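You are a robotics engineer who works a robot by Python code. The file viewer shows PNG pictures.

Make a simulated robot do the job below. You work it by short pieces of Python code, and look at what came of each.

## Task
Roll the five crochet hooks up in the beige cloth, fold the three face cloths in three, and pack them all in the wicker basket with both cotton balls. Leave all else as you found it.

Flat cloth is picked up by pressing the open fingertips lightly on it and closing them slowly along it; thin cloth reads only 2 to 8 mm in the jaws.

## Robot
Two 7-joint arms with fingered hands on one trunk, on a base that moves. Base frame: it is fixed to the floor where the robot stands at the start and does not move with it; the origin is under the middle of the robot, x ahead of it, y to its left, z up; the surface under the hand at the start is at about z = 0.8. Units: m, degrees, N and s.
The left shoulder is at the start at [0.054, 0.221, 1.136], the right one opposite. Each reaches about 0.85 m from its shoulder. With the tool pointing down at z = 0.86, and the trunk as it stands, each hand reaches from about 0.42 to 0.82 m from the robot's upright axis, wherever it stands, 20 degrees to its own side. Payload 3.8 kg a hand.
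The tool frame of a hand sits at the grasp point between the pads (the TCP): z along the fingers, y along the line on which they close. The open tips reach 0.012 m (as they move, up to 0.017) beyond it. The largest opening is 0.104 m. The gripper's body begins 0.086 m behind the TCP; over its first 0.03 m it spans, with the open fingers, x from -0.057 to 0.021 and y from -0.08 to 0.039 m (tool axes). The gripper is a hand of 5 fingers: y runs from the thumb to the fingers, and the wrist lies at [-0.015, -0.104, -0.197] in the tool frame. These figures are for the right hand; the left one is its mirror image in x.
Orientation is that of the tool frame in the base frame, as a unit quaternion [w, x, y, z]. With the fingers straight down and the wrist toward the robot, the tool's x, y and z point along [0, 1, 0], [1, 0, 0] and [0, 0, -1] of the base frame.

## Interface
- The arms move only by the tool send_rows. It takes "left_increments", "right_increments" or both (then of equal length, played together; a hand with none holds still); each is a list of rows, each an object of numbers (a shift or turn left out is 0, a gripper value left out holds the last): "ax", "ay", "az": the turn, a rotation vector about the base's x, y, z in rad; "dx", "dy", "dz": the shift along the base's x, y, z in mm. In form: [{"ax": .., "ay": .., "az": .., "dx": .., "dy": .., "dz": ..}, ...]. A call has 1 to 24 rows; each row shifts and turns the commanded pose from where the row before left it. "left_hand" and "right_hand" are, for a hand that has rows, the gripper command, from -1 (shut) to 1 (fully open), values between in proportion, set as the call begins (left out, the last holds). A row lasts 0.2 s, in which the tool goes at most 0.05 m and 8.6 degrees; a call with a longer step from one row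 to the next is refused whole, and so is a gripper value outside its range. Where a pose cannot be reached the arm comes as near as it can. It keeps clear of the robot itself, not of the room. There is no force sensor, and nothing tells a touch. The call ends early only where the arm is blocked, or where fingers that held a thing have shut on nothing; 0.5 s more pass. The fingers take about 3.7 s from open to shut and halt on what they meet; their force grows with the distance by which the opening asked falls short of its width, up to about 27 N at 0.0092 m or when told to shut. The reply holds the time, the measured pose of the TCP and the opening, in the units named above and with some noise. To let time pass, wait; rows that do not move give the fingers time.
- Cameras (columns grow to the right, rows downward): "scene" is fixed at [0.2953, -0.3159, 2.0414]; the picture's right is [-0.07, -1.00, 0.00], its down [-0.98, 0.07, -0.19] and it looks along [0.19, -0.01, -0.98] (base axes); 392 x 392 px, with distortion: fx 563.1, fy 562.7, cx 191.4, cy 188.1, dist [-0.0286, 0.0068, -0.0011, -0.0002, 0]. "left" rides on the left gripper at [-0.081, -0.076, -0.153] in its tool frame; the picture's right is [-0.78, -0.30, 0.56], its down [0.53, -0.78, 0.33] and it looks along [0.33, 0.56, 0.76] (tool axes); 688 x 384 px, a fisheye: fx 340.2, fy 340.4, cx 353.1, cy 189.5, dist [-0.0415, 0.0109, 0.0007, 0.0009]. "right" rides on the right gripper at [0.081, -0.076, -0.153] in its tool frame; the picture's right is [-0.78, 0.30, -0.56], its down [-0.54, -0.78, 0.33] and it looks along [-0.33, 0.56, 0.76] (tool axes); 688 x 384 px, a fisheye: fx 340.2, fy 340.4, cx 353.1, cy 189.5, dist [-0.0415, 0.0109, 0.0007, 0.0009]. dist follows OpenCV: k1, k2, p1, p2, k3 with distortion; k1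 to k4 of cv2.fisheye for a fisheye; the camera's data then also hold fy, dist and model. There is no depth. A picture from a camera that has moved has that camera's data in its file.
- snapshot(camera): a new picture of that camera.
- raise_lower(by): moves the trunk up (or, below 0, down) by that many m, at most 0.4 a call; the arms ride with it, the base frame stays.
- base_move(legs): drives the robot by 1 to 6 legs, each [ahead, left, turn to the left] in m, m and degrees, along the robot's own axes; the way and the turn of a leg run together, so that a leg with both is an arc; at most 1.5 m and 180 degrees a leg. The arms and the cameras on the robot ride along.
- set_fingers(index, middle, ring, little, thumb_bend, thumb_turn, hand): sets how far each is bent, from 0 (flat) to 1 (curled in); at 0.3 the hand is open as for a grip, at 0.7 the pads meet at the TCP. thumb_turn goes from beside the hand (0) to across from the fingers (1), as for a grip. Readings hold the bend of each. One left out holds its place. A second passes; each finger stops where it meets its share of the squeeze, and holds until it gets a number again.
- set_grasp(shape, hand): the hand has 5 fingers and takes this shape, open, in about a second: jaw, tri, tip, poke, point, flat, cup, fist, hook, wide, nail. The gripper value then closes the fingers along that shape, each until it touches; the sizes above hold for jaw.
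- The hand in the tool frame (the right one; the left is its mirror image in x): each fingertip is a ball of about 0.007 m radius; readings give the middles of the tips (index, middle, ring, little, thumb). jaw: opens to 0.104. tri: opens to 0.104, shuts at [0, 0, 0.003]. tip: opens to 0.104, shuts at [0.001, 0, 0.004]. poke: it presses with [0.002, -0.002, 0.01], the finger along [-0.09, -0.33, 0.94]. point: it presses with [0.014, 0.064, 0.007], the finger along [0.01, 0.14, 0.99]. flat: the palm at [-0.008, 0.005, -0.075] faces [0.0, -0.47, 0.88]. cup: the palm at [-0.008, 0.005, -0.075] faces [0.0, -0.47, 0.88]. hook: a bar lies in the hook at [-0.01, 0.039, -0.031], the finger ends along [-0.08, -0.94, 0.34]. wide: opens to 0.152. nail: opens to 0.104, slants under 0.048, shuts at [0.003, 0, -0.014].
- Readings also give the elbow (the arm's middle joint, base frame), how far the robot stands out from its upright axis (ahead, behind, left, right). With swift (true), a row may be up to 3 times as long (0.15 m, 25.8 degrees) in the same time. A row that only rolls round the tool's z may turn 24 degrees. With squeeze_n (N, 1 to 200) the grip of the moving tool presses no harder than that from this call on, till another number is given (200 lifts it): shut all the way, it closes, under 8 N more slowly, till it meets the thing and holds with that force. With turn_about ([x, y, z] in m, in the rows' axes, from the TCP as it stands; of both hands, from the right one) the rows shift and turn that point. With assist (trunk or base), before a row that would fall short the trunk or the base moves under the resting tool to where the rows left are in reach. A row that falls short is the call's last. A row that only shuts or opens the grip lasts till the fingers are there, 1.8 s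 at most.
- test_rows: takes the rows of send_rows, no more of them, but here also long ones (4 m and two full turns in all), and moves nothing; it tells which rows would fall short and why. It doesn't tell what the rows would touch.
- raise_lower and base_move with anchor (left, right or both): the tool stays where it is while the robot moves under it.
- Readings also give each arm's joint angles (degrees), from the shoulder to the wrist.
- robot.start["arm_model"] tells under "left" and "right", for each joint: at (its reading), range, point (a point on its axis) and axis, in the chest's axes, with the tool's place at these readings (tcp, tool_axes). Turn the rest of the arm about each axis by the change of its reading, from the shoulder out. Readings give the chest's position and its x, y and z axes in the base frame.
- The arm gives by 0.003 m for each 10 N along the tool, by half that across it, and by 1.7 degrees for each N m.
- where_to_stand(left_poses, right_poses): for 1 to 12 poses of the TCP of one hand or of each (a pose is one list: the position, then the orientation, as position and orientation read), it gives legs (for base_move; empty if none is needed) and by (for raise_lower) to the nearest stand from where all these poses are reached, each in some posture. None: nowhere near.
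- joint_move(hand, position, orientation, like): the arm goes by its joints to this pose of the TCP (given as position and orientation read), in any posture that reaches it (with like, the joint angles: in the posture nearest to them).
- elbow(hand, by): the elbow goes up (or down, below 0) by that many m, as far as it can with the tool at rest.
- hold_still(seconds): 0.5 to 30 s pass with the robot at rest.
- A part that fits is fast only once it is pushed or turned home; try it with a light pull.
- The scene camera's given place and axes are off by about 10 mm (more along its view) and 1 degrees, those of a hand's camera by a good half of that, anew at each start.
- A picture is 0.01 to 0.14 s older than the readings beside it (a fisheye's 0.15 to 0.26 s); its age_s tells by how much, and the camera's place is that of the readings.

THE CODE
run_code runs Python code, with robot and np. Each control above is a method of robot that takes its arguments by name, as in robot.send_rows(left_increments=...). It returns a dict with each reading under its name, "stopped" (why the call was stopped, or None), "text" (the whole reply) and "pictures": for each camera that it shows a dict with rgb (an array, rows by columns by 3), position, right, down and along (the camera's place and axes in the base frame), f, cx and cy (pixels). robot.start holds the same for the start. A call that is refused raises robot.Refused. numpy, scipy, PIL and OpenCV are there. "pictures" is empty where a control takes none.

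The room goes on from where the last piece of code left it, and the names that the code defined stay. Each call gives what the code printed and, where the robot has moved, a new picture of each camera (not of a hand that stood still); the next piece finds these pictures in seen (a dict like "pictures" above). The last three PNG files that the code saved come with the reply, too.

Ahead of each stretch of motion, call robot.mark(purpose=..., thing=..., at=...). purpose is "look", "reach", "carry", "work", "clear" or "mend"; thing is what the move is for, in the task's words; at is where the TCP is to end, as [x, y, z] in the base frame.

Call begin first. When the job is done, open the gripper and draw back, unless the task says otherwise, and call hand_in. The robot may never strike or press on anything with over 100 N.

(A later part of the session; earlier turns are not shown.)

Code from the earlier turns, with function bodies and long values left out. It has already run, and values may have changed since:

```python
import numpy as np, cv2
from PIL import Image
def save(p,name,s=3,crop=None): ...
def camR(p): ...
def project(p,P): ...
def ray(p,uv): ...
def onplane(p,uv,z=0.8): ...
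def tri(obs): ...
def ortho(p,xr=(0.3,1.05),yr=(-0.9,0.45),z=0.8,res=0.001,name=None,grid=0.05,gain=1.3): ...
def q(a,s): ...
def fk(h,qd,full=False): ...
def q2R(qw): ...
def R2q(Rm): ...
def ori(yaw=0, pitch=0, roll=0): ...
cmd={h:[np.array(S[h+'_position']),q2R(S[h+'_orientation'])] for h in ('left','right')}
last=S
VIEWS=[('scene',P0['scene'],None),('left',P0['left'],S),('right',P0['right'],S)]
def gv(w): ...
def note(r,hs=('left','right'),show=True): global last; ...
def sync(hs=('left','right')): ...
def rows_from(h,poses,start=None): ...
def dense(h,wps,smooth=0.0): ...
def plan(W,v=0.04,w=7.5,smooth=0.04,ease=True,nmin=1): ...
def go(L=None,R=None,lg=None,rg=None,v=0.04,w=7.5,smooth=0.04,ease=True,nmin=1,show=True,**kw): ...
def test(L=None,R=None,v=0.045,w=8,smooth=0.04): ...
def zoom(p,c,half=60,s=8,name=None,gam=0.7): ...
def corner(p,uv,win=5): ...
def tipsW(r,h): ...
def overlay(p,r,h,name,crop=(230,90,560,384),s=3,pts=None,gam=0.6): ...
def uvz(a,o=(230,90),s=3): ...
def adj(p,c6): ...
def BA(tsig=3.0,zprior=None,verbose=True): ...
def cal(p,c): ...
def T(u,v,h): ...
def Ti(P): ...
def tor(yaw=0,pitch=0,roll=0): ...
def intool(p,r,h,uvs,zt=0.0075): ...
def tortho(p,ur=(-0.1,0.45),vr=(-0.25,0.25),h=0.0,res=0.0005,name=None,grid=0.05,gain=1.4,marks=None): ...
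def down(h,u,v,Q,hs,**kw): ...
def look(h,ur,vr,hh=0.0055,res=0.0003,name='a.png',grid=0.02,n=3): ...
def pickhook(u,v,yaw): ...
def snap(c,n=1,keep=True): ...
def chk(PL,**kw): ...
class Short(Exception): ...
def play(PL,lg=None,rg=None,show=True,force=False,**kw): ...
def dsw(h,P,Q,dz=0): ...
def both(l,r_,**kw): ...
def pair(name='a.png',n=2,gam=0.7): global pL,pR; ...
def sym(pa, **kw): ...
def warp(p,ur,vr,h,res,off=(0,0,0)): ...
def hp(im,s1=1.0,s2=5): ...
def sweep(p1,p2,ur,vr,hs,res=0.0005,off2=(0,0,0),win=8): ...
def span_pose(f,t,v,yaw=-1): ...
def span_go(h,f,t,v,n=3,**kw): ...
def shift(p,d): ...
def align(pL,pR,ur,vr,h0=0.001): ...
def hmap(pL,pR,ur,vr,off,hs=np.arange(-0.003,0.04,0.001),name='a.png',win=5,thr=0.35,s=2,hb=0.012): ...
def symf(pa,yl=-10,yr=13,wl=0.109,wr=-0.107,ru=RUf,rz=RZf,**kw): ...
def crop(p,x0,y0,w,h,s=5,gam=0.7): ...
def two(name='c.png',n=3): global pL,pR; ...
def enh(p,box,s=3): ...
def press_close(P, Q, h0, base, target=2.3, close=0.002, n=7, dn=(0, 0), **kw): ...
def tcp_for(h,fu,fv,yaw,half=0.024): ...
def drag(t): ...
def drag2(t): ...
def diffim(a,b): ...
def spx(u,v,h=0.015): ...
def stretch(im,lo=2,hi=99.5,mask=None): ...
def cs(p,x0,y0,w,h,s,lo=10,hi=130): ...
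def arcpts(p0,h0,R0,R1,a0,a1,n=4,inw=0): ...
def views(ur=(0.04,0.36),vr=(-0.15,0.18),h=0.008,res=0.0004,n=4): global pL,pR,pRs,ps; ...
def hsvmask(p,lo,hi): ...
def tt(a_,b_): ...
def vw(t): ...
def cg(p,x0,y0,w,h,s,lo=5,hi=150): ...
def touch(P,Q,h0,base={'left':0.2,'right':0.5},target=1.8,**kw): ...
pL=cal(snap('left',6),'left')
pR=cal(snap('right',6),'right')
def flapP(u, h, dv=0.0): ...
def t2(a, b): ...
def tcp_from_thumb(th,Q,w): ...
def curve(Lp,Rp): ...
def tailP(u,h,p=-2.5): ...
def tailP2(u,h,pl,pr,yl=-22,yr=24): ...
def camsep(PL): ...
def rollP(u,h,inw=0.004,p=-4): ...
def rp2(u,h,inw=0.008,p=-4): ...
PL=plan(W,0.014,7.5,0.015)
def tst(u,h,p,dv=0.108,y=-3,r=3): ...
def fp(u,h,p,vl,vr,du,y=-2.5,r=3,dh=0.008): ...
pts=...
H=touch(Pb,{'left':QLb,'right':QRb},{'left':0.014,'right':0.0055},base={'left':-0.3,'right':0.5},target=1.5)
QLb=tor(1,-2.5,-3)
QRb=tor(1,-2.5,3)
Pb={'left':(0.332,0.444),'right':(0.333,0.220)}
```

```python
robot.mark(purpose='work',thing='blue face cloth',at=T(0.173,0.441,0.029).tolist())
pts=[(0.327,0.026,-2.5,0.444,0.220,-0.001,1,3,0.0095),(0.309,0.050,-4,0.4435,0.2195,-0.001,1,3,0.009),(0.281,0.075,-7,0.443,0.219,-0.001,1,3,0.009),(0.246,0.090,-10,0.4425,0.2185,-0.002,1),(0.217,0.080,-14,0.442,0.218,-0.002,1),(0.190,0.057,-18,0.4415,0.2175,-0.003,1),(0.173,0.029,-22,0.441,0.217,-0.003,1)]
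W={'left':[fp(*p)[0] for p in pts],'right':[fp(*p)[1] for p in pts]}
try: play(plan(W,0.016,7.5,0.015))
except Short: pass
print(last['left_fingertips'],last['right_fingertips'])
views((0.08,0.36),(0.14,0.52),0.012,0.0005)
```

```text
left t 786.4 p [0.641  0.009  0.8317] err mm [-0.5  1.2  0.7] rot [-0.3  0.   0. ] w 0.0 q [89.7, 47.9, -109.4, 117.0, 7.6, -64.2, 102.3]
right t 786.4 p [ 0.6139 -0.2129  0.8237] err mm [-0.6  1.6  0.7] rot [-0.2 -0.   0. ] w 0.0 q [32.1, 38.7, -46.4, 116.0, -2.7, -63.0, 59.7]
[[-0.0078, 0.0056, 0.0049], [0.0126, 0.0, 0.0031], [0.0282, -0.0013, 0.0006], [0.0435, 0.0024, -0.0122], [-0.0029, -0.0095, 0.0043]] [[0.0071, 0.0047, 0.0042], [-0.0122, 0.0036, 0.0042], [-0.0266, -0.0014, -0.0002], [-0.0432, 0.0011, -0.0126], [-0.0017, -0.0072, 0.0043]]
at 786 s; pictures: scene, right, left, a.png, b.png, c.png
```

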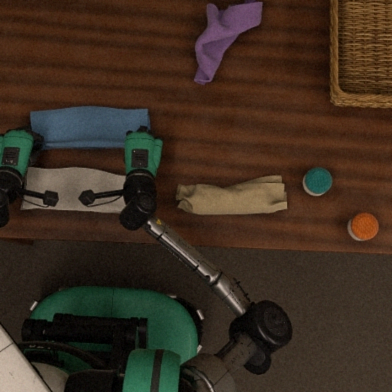

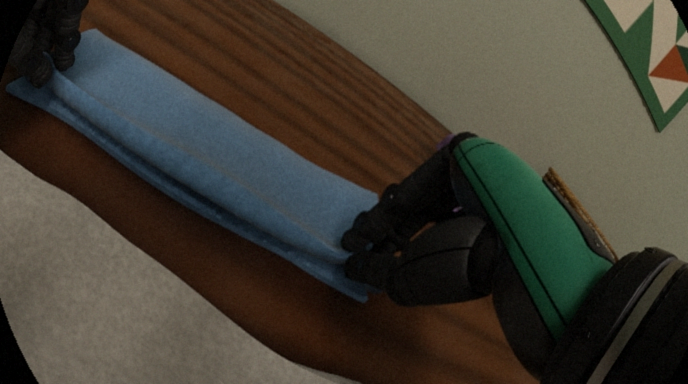

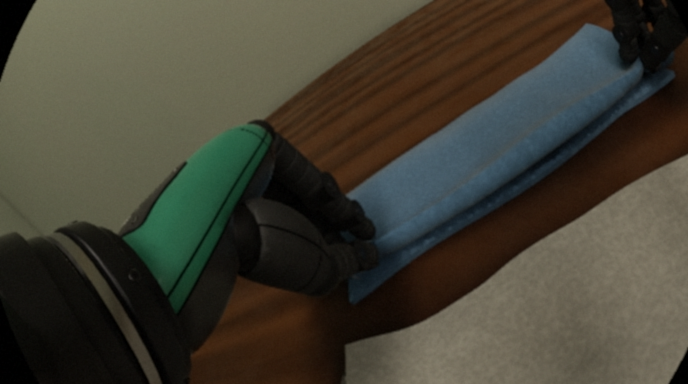

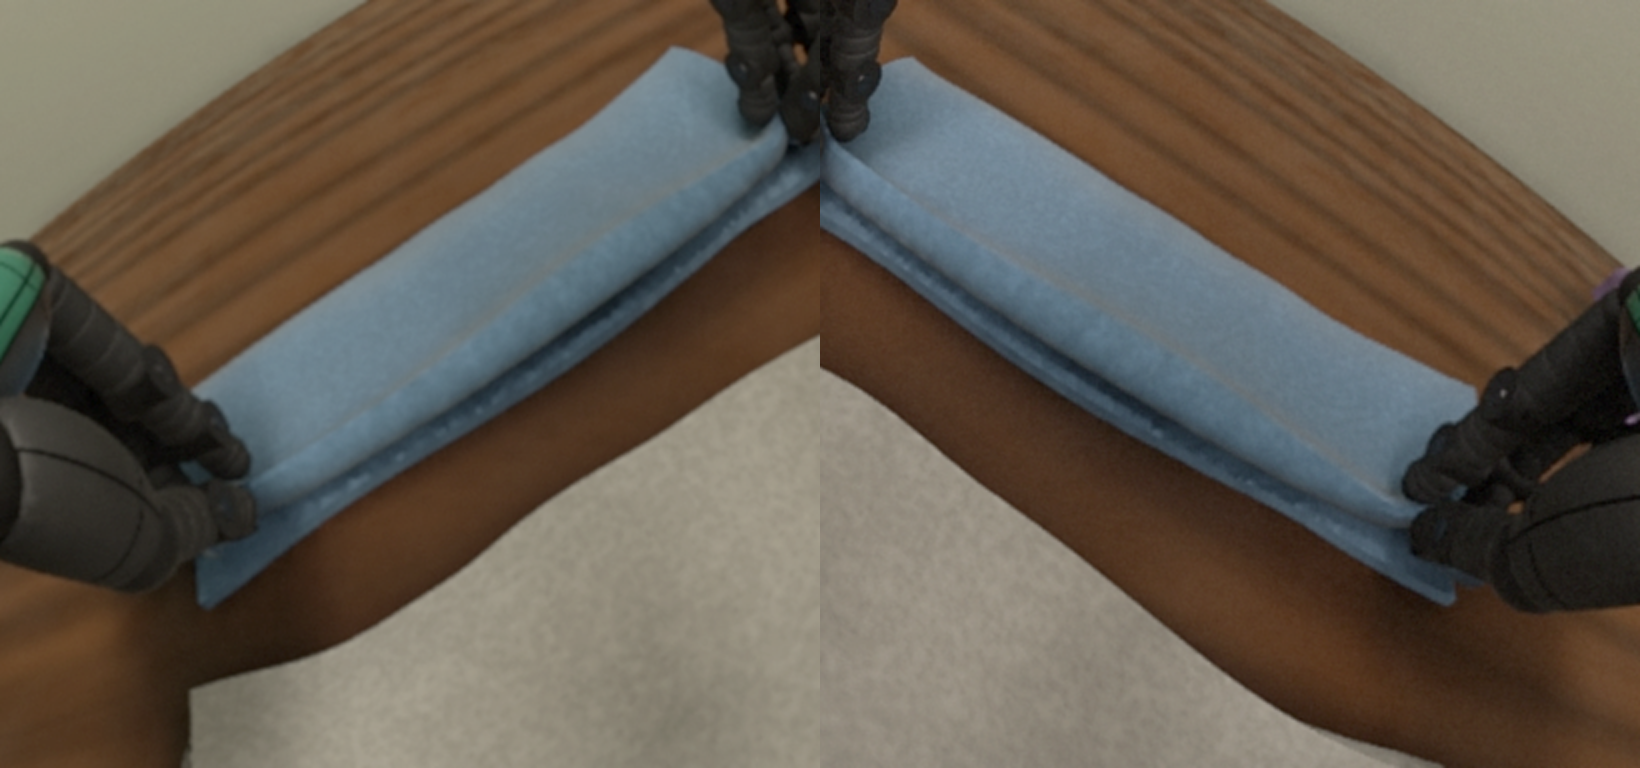

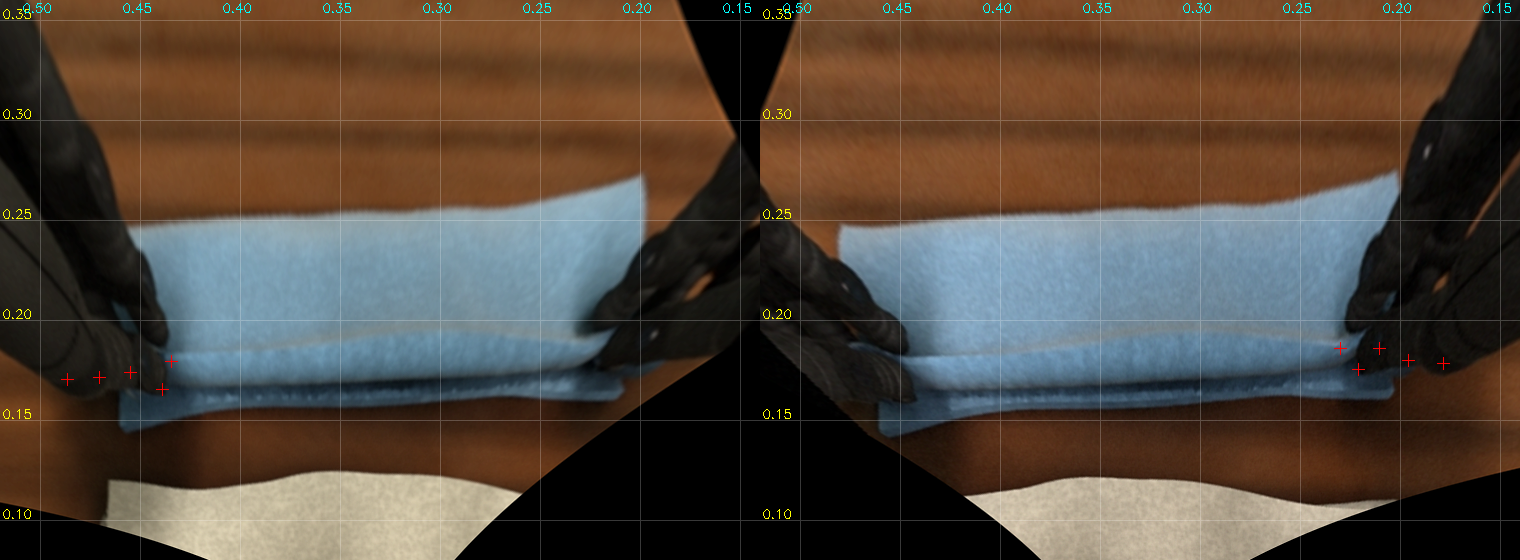

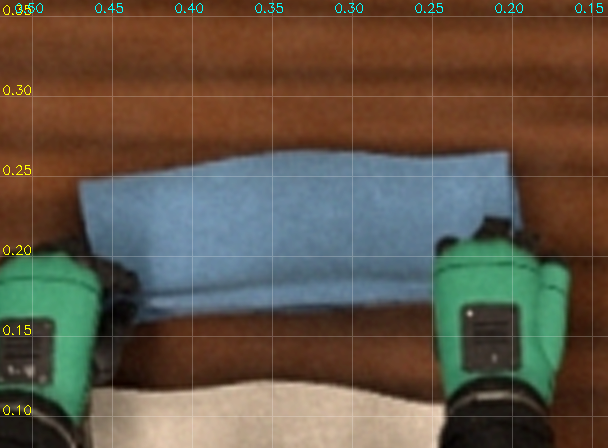

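```python
robot.mark(purpose='clear',thing='blue face cloth',at=T(0.165,0.442,0.035).tolist())
a=fp(0.165,0.034,-22,0.442,0.216,-0.003,1)
try: go(L=[a[0]],R=[a[1]],lg=gv(0.034),rg=gv(0.034),nmin=5,show=False)
except Short: pass
views((0.08,0.36),(0.14,0.52),0.012,0.0005)
```

```text
at 788 s; pictures: scene, right, left, a.png, b.png, c.png
```

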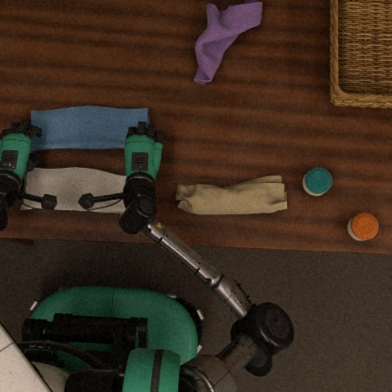

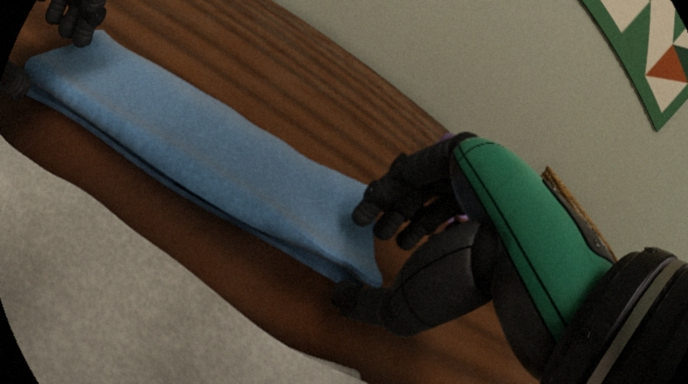

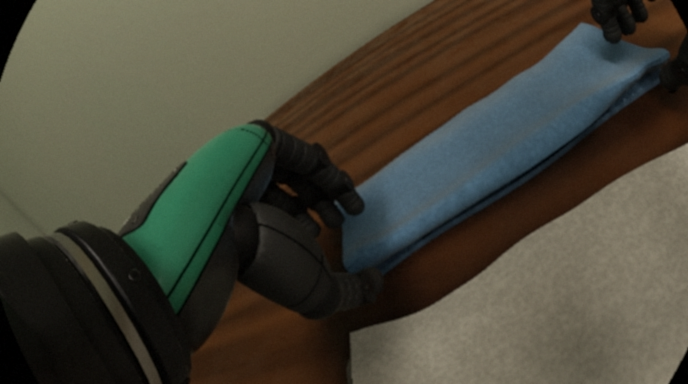

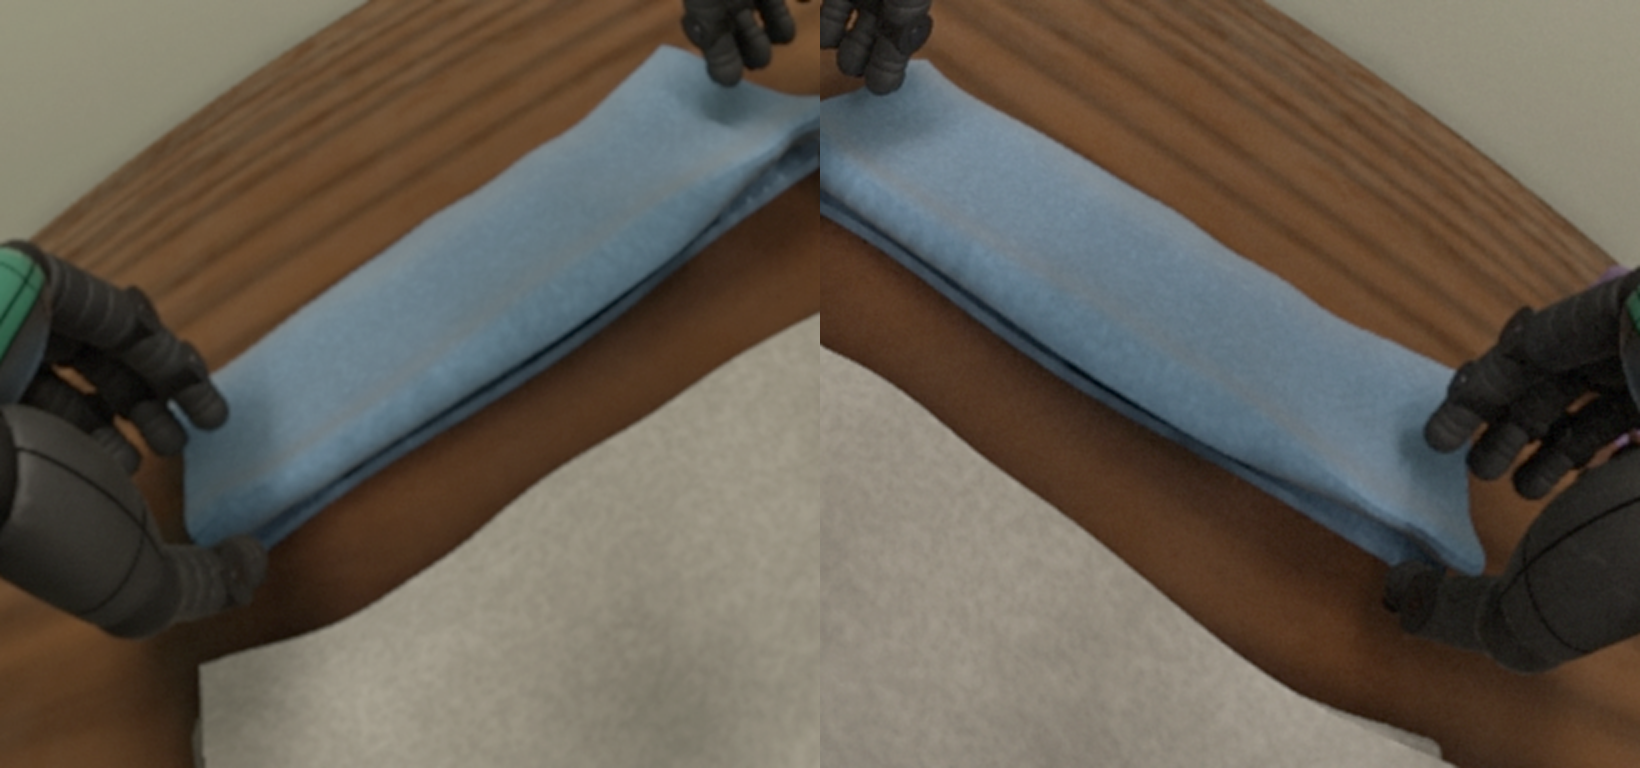

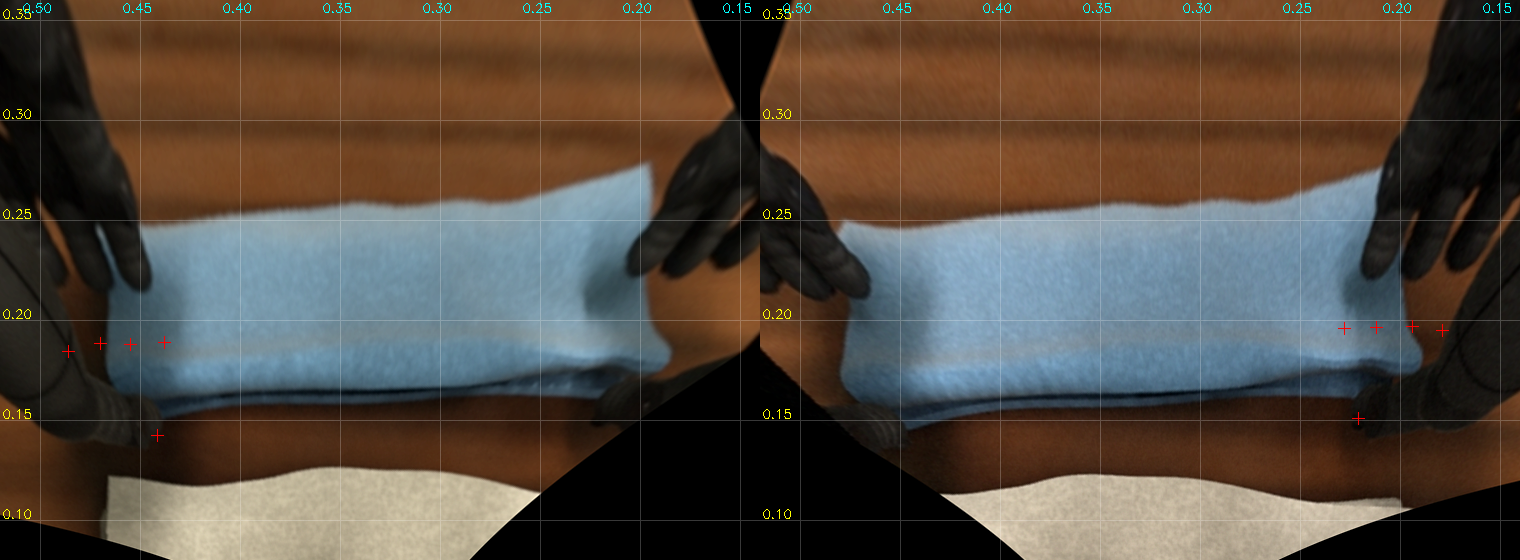

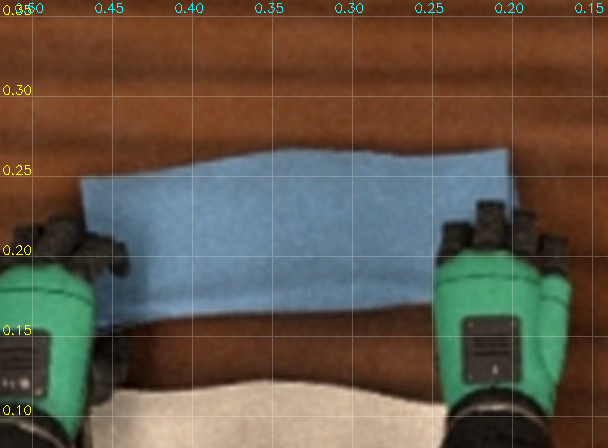

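```python
ps=cal(snap('scene',12),'scene')
tortho(ps,(0.30,0.60),(-0.10,0.16),0.012,0.0003,'c.png',0.05,gain=1.9)
# earlier views with the most purple pixels
def purple(im):
    im=im.astype(int); r,g,b=im[...,0],im[...,1],im[...,2]
    return (b>g+12)&(r>g+8)&(abs(r-b)<30)
sc=sorted([(purple(p['rgb']).sum(),i,c) for i,(c,p,l) in enumerate(VIEWS) if c!='scene'],reverse=True)
print(sc[:12],len(VIEWS))
tiles=[]
used=[]
for n,i,c in sc:
    p=VIEWS[i][1]; pos=np.array(p['position'])
    if any(np.linalg.norm(pos-q)<0.06 for q in used): continue
    m=purple(p['rgb']); ys,xs=np.nonzero(cv2.erode(m.astype(np.uint8),np.ones((3,3))))
    if ys.min()<3: continue
    used.append(pos); cx,cy=int(xs.mean()),int(ys.mean())
    im=cv2.copyMakeBorder(p['rgb'],100,100,100,100,0)[cy+10:cy+190,cx+10:cx+190]
    tiles.append(np.clip(cv2.resize(im,None,fx=3,fy=3,interpolation=cv2.INTER_CUBIC)*1.7,0,255).astype(np.uint8)); print(i,c,n,np.round(Ti(pos),3))
    if len(tiles)==6: break
while len(tiles)<6: tiles.append(np.zeros_like(tiles[0]))
Image.fromarray(np.vstack([np.hstack(tiles[:3]),np.hstack(tiles[3:])])).save('a.png')
```

```text
[(np.int64(11596), 290, 'right'), (np.int64(10683), 137, 'left'), (np.int64(10505), 139, 'left'), (np.int64(10264), 59, 'right'), (np.int64(10186), 49, 'right'), (np.int64(10168), 61, 'right'), (np.int64(10166), 55, 'right'), (np.int64(10120), 57, 'right'), (np.int64(10111), 52, 'right'), (np.int64(10067), 138, 'right'), (np.int64(8901), 142, 'right'), (np.int64(8765), 463, 'left')] 620
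290 right 11596 [ 0.187 -0.015  0.169]
242 right 7443 [ 0.117 -0.025  0.263]
100 right 6901 [ 0.188 -0.104  0.152]
491 right 6896 [ 0.083 -0.012  0.158]
183 right 6634 [0.075 0.065 0.18 ]
292 right 6378 [ 0.079 -0.074  0.227]
at 788 s; pictures: c.png, a.png
```

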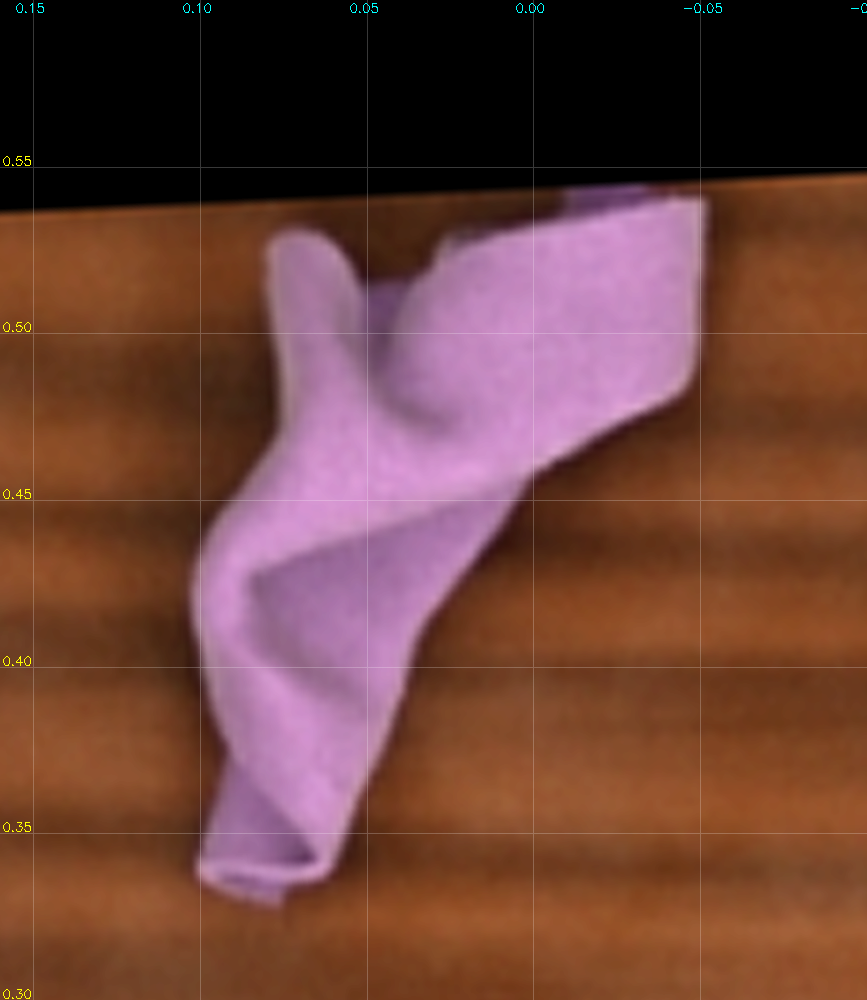

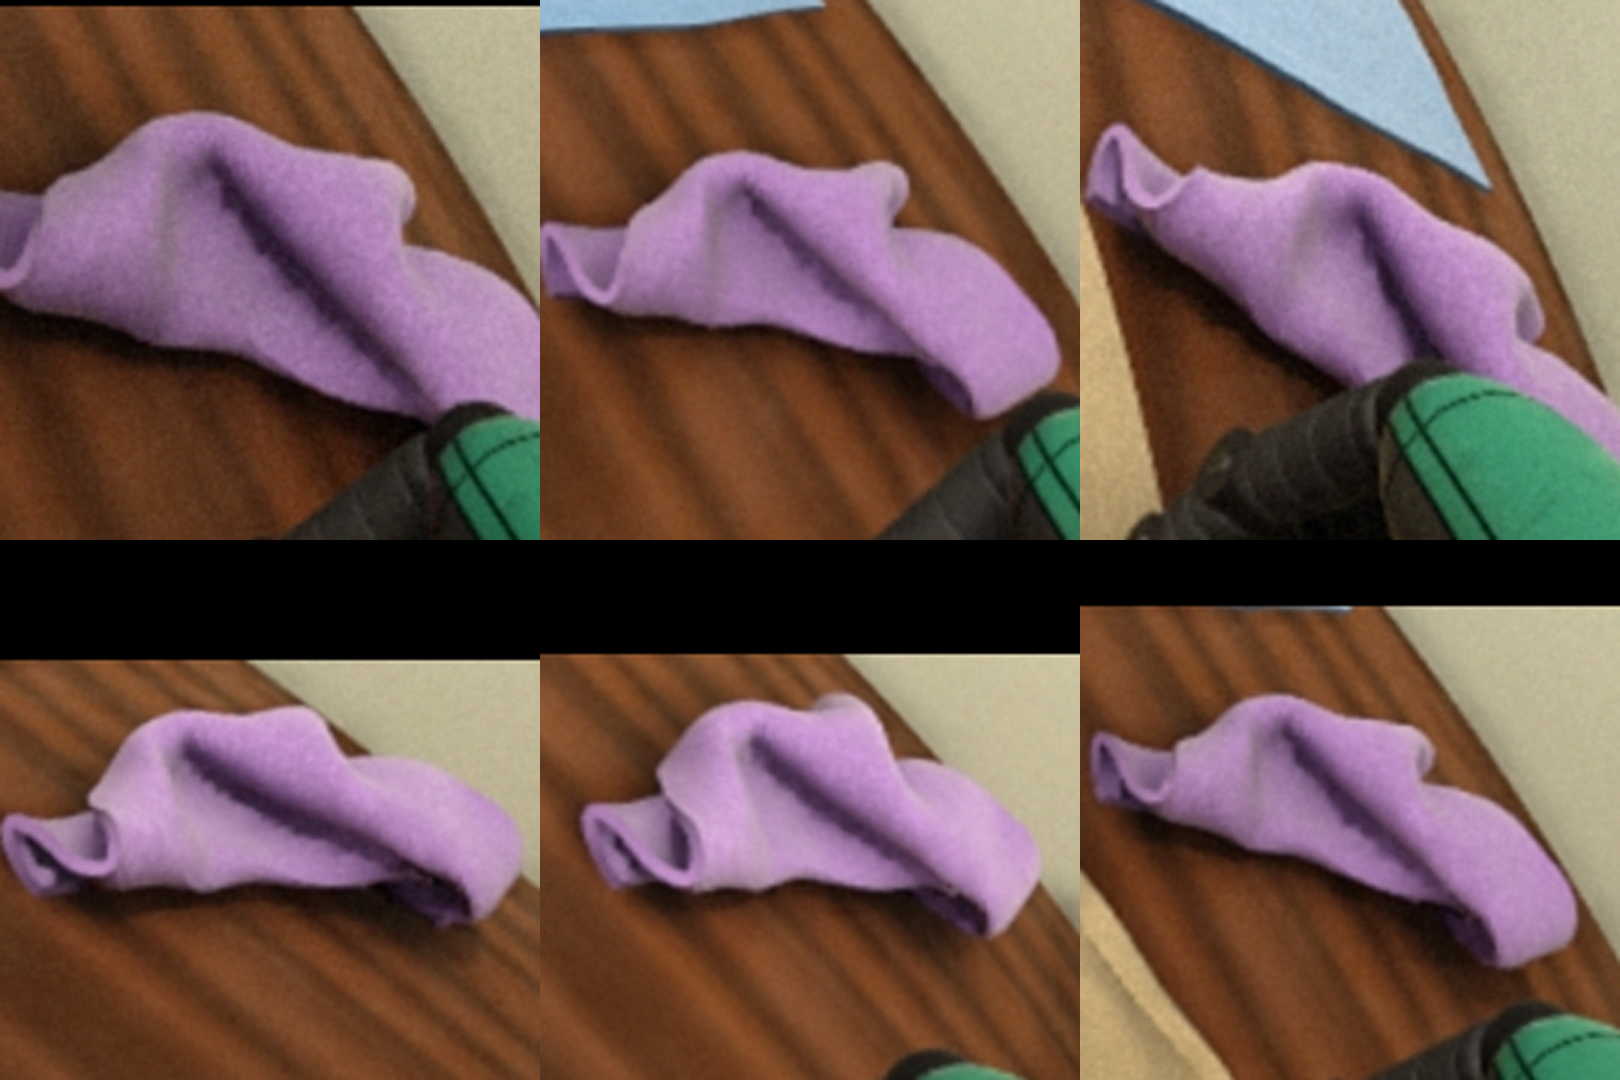

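```python
robot.mark(purpose='reach',thing='purple face cloth',at=T(0.29,0.13,0.10).tolist())
pts=[(0.160,0.055,-15,0.443,0.215,-0.003,1),(0.17,0.085,-8,0.445,0.213,-0.003,1),(0.235,0.105,-5,0.446,0.212,-0.003,0)]
go(L=[fp(*p)[0] for p in pts],R=[fp(*p)[1] for p in pts],v=0.03,smooth=0.03,show=False)
r=robot.base_move(legs=[[0.05,-0.312,0]]); note(r,show=False); sync()
print(r['stopped'],r['robot x, y, heading'],Ti(np.r_[r['robot x, y, heading'][:2],0.8]))
for h in ('left','right'): print(h,np.round(Ti(cmd[h][0]),4))
views((0.28,0.62),(-0.1,0.18),0.015,0.0004,n=8)
```

```text
None [0.0874, -0.3487, -7.6] [-0.32835957  0.01342541 -0.002     ]
left [0.2849 0.1304 0.1051]
right [ 0.2875 -0.1036  0.0974]
at 792 s; pictures: scene, right, left, a.png, b.png, c.png
```

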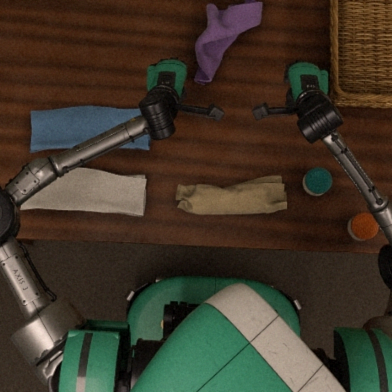

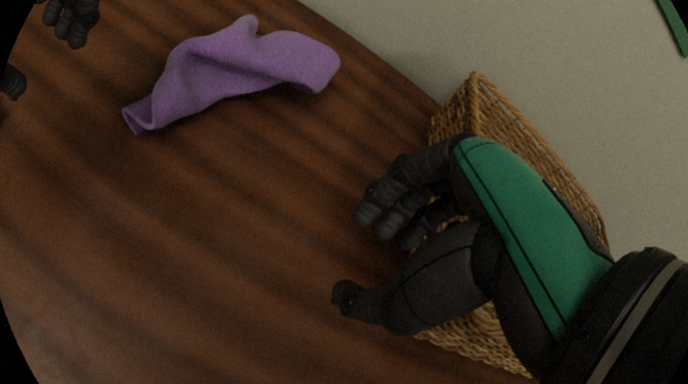

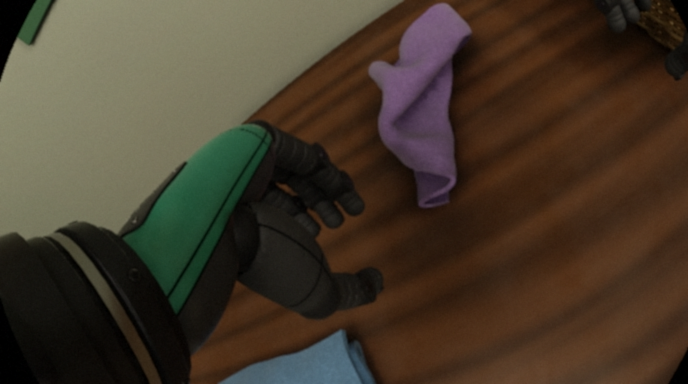

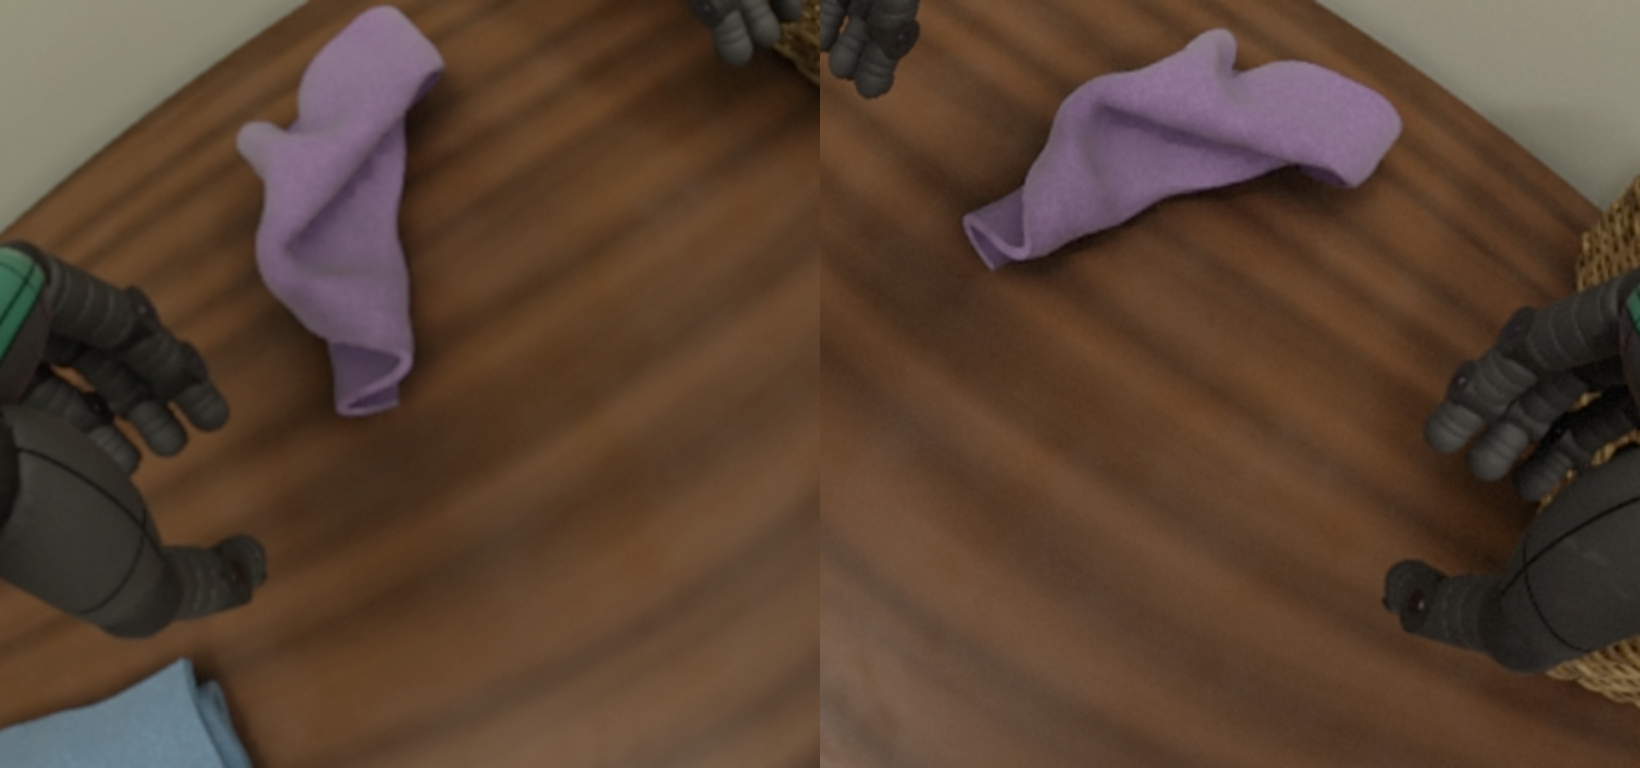

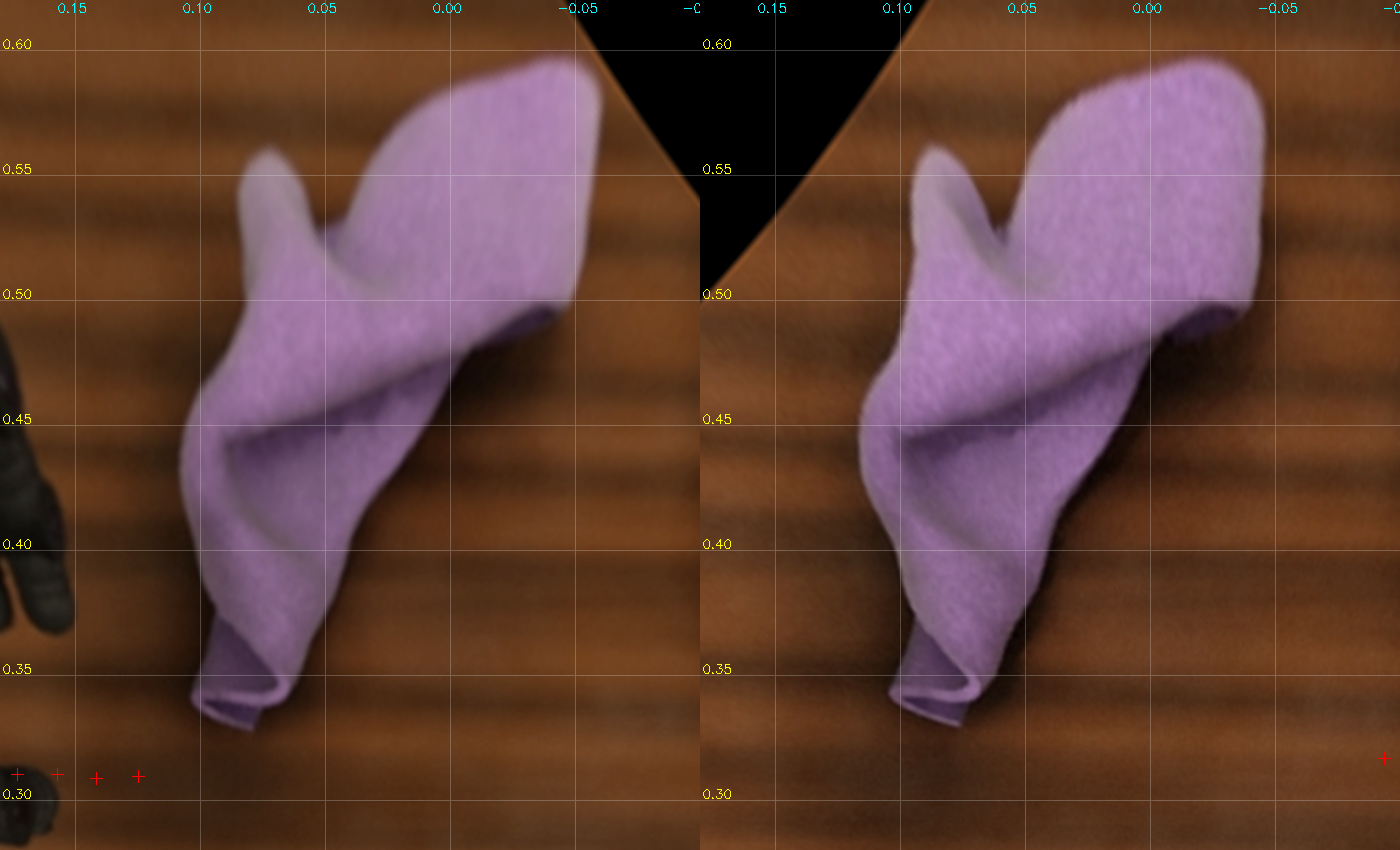

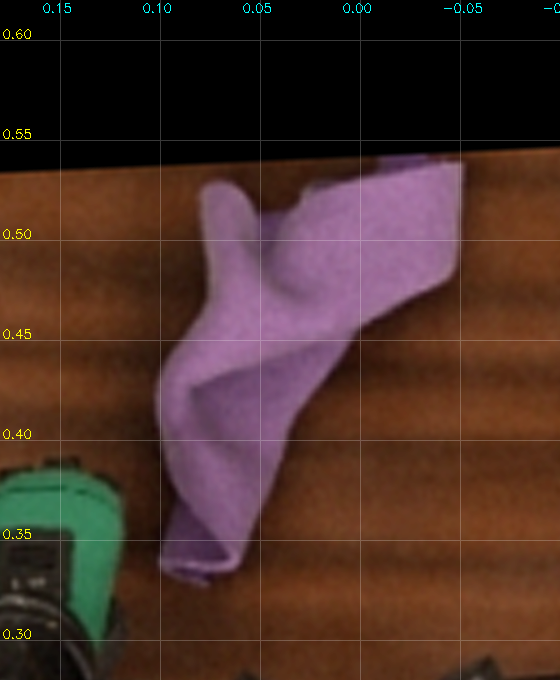

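```python
for a,b in [((397,407),(992,268)),((338,410),(965,221)),((411,368),(1030,255)),((330,340),(1023,188)),((285,248),(1095,100)),((443,65),(1358,187))]:
    print(a,b,t2(a,b))
pl=cal(snap('left',16,False),'left'); pr=cal(snap('right',16,False),'right')
a=cv2.resize(pl['rgb'][130:220,390:480],None,fx=9,fy=9,interpolation=cv2.INTER_LANCZOS4); b=cv2.resize(pr['rgb'][60:150,110:200],None,fx=9,fy=9,interpolation=cv2.INTER_LANCZOS4)
Image.fromarray(np.clip(np.hstack([a,b])*2.1,0,255).astype(np.uint8)).save('a.png')
# any older view from the left side of the heap
tiles=[];used=[]
cand=[(i,c,p) for i,(c,p,l) in enumerate(VIEWS) if c!='scene' and Ti(np.array(p['position']))[1]>0.2]
for i,c,p in cand:
    m=cv2.erode(purple(p['rgb']).astype(np.uint8),np.ones((3,3)))
    if m.sum()<900: continue
    pos=np.array(p['position'])
    if any(np.linalg.norm(pos-q)<0.05 for q in used): continue
    ys,xs=np.nonzero(m); used.append(pos); cx,cy=int(xs.mean()),int(ys.mean())
    im=cv2.copyMakeBorder(p['rgb'],100,100,100,100,0)[cy+40:cy+160,cx+40:cx+160]
    tiles.append(np.clip(cv2.resize(im,None,fx=4,fy=4,interpolation=cv2.INTER_CUBIC)*1.8,0,255).astype(np.uint8)); print(i,c,m.sum(),np.round(Ti(pos),3))
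tiles=tiles[:6]
while len(tiles)<6: tiles.append(np.zeros_like(tiles[0]))
Image.fromarray(np.vstack([np.hstack(tiles[:3]),np.hstack(tiles[3:])])).save('b.png')
```

```text
(397, 407) (992, 268) (array([0.3358, 0.0813, 0.0018]), np.float64(1.5))
(338, 410) (965, 221) (array([0.3429, 0.1037, 0.0116]), np.float64(0.2))
(411, 368) (1030, 255) (array([0.3437, 0.067 , 0.0128]), np.float64(2.8))
(330, 340) (1023, 188) (array([0.371 , 0.0915, 0.0184]), np.float64(0.9))
(285, 248) (1095, 100) (array([0.4094, 0.086 , 0.047 ]), np.float64(1.0))
(443, 65) (1358, 187) (array([ 0.4788, -0.0406,  0.0303]), np.float64(0.7))
593 right 1462 [0.105 0.295 0.224]
596 right 3221 [0.106 0.283 0.16 ]
599 right 2045 [0.001 0.288 0.223]
602 right 1430 [-0.102  0.297  0.138]
605 right 2059 [0.292 0.293 0.172]
at 792 s; pictures: a.png, b.png
```

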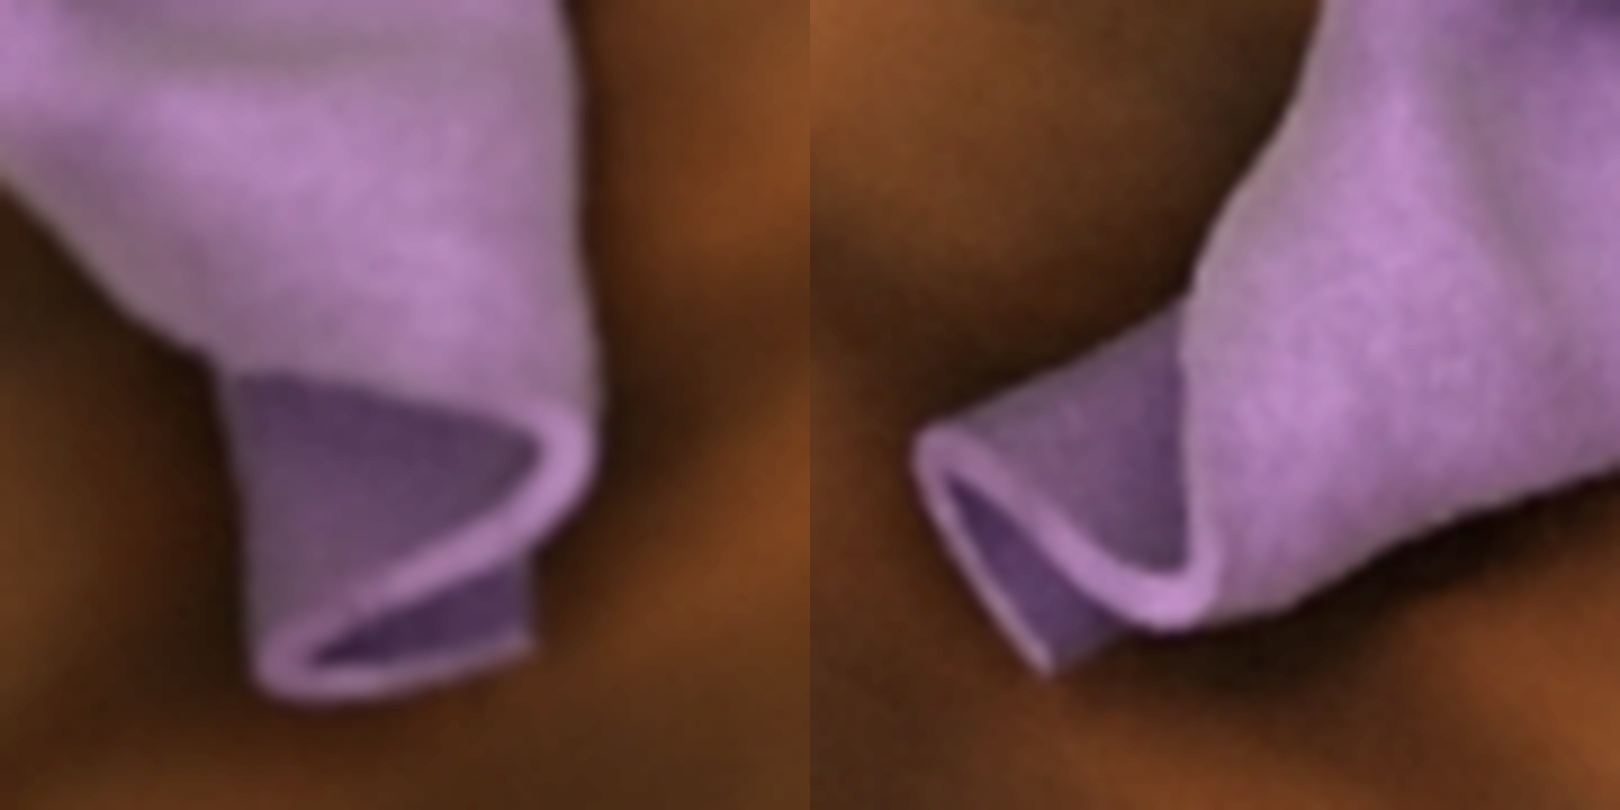

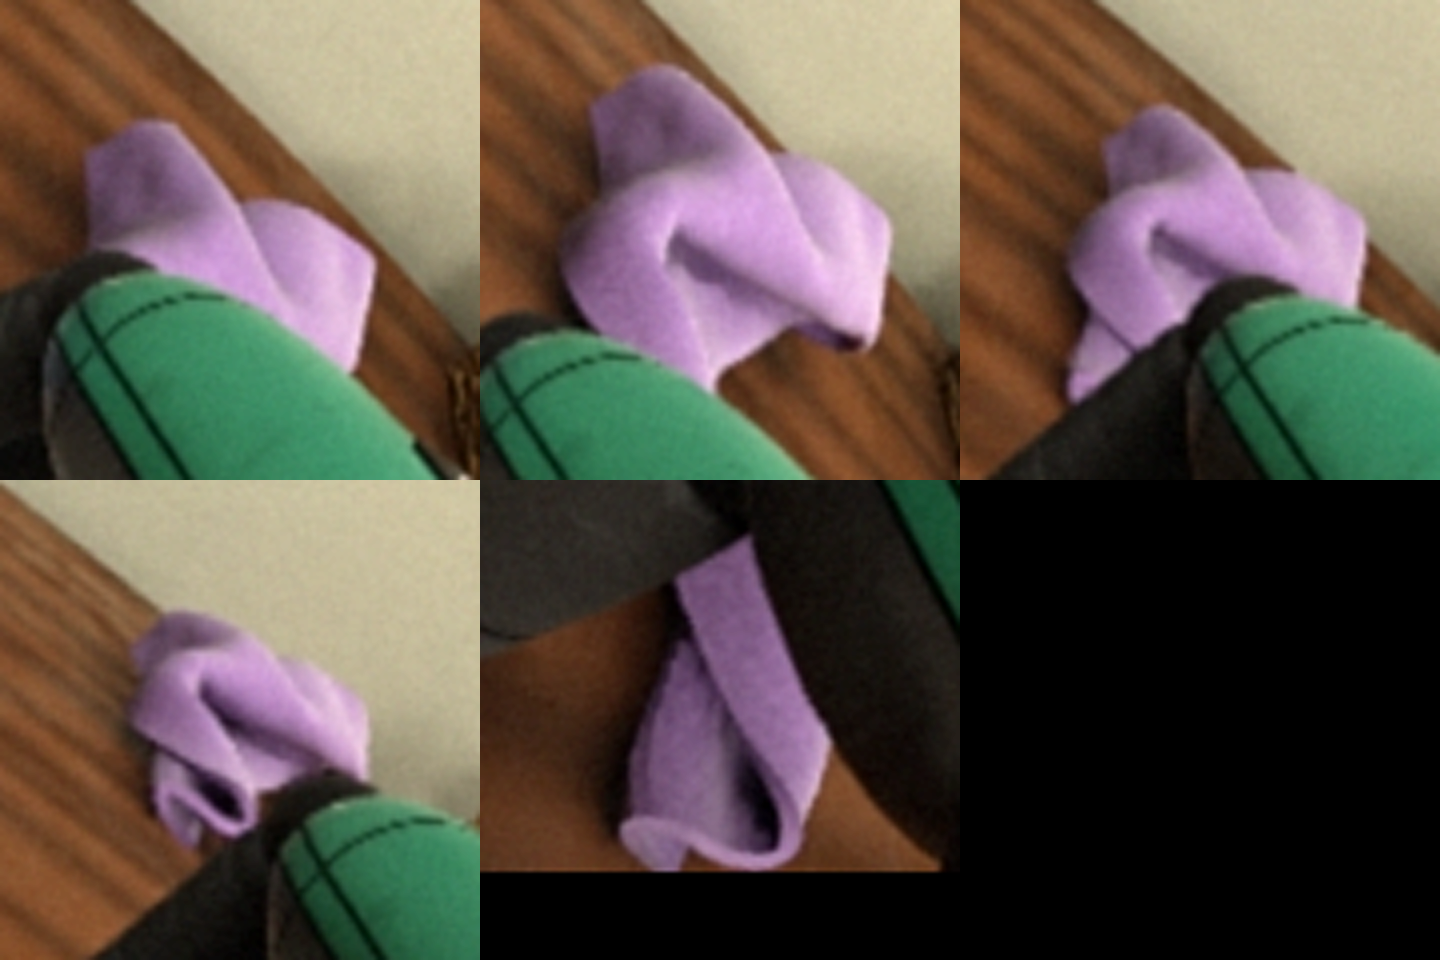

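```python
Qp=tor(74,4,-18)
tipsR=np.array([[0.006,0.019,0.004],[-0.011,0.019,0.004],[-0.028,0.019,0],[-0.043,0.022,-0.012],[0,-0.020,0.003]])
P0=T(0.349,0.0955,0.008)
print(np.round([Ti(P0+Qp@t)+[0.005,0.003,0.007] for t in tipsR],4))
W={'left':[(T(0.20,0.235,0.14),tor(-10,-10,-10))],'right':[(T(0.32,0.0,0.10),tor(45,0,-10)),(T(0.346,0.092,0.065),Qp),(T(0.349,0.0955,0.040),Qp)]}
PL=plan(W,0.03,7.5,0.03); print(len(PL['left']),chk(PL),camsep(PL))
print(min(np.linalg.norm(a[0]-b[0]) for a,b in zip(PL['left'],PL['right'])))
W2={'right':W['right']+[(P0,Qp)]}; print(chk(plan(W2,0.04,8,0.02)))
```

```text
[[0.3548 0.1176 0.008 ]
 [0.3705 0.1135 0.0133]
 [0.385  0.11   0.0223]
 [0.3963 0.111  0.0381]
 [0.3493 0.0789 0.0135]]
Traceback (most recent call last):
  File "code309", line 6, in <module>
    PL=plan(W,0.03,7.5,0.03); print(len(PL['left']),chk(PL),camsep(PL))
  File "code4", line 47, in plan
    cost=np.max([np.maximum(np.linalg.norm(np.diff(PP,axis=0),axis=1)/v,np.degrees((QQ[1:]*QQ[:-1].inv()).magnitude())/w) for PP,QQ in D.values()],axis=0)+1e-9
         ~~~~~~^^^^^^^^^^^^^^^^^^^^^^^^^^^^^^^^^^^^^^^^^^^^^^^^^^^^^^^^^^^^^^^^^^^^^^^^^^^^^^^^^^^^^^^^^^^^^^^^^^^^^^^^^^^^^^^^^^^^^^^^^^^^^^^^^^^^^^^^^^^
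ValueError: setting an array element with a sequence. The requested array has an inhomogeneous shape after 1 dimensions. The detected shape was (2,) + inhomogeneous part.
at 792 s; pictures: none, as the robot has not moved
```

```python
W={'left':[(T(0.235,0.195,0.13),tor(-6,-8,-7)),(T(0.21,0.228,0.14),tor(-10,-10,-10)),(T(0.20,0.235,0.14),tor(-10,-10,-10))],'right':[(T(0.32,0.0,0.10),tor(45,0,-10)),(T(0.346,0.092,0.065),Qp),(T(0.349,0.0955,0.040),Qp)]}
PL=plan(W,0.03,7.5,0.03); print(len(PL['left']),chk(PL),camsep(PL))
print(min(np.linalg.norm(a[0]-b[0]) for a,b in zip(PL['left'],PL['right'])))
W2={'right':W['right']+[(P0,Qp)]}; print(chk(plan(W2,0.04,8,0.02)))
```

```text
13 True [0.091 0.096 0.102 0.11  0.12  0.13  0.141 0.151 0.163 0.176 0.19  0.209
 0.22 ]
0.20447433799057943
True
at 792 s; pictures: scene
```

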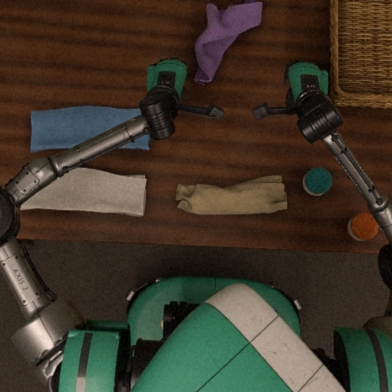

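```python
robot.mark(purpose='reach',thing='purple face cloth',at=P0.tolist())
play(PL,rg=gv(0.026))
views((0.30,0.44),(0.02,0.16),0.012,0.0002,n=6)
Image.fromarray(np.clip(np.hstack([cv2.resize(pL['rgb'][0:200,350:650],None,fx=3,fy=3,interpolation=cv2.INTER_CUBIC),cv2.resize(pR['rgb'][150:350,220:480],None,fx=3,fy=3,interpolation=cv2.INTER_CUBIC)])*1.8,0,255).astype(np.uint8)).save('a.png')
print([np.round(Ti(x),4) for x in tipsW(last,'right')])
```

```text
left t 795.4 p [ 0.6412 -0.2003  0.9424] err mm [ 0.5 -0.4  0.4] rot [ 0.1 -0.   0.2] w 0.0351 q [105.5, 77.0, -101.7, 121.3, 62.6, -42.6, 49.4]
right t 795.4 p [ 0.7695 -0.3588  0.8424] err mm [-0.1 -0.7  0.4] rot [-0.1  0.  -0.2] w 0.0257 q [79.1, -4.3, -62.8, 38.2, 64.5, -55.0, -45.7]
[array([0.3501, 0.1149, 0.0338]), array([0.3659, 0.111 , 0.0385]), array([0.3809, 0.108 , 0.0478]), array([0.3907, 0.1075, 0.0628]), array([0.3436, 0.0741, 0.0383])]
at 795 s; pictures: scene, right, left, b.png, c.png, a.png
```

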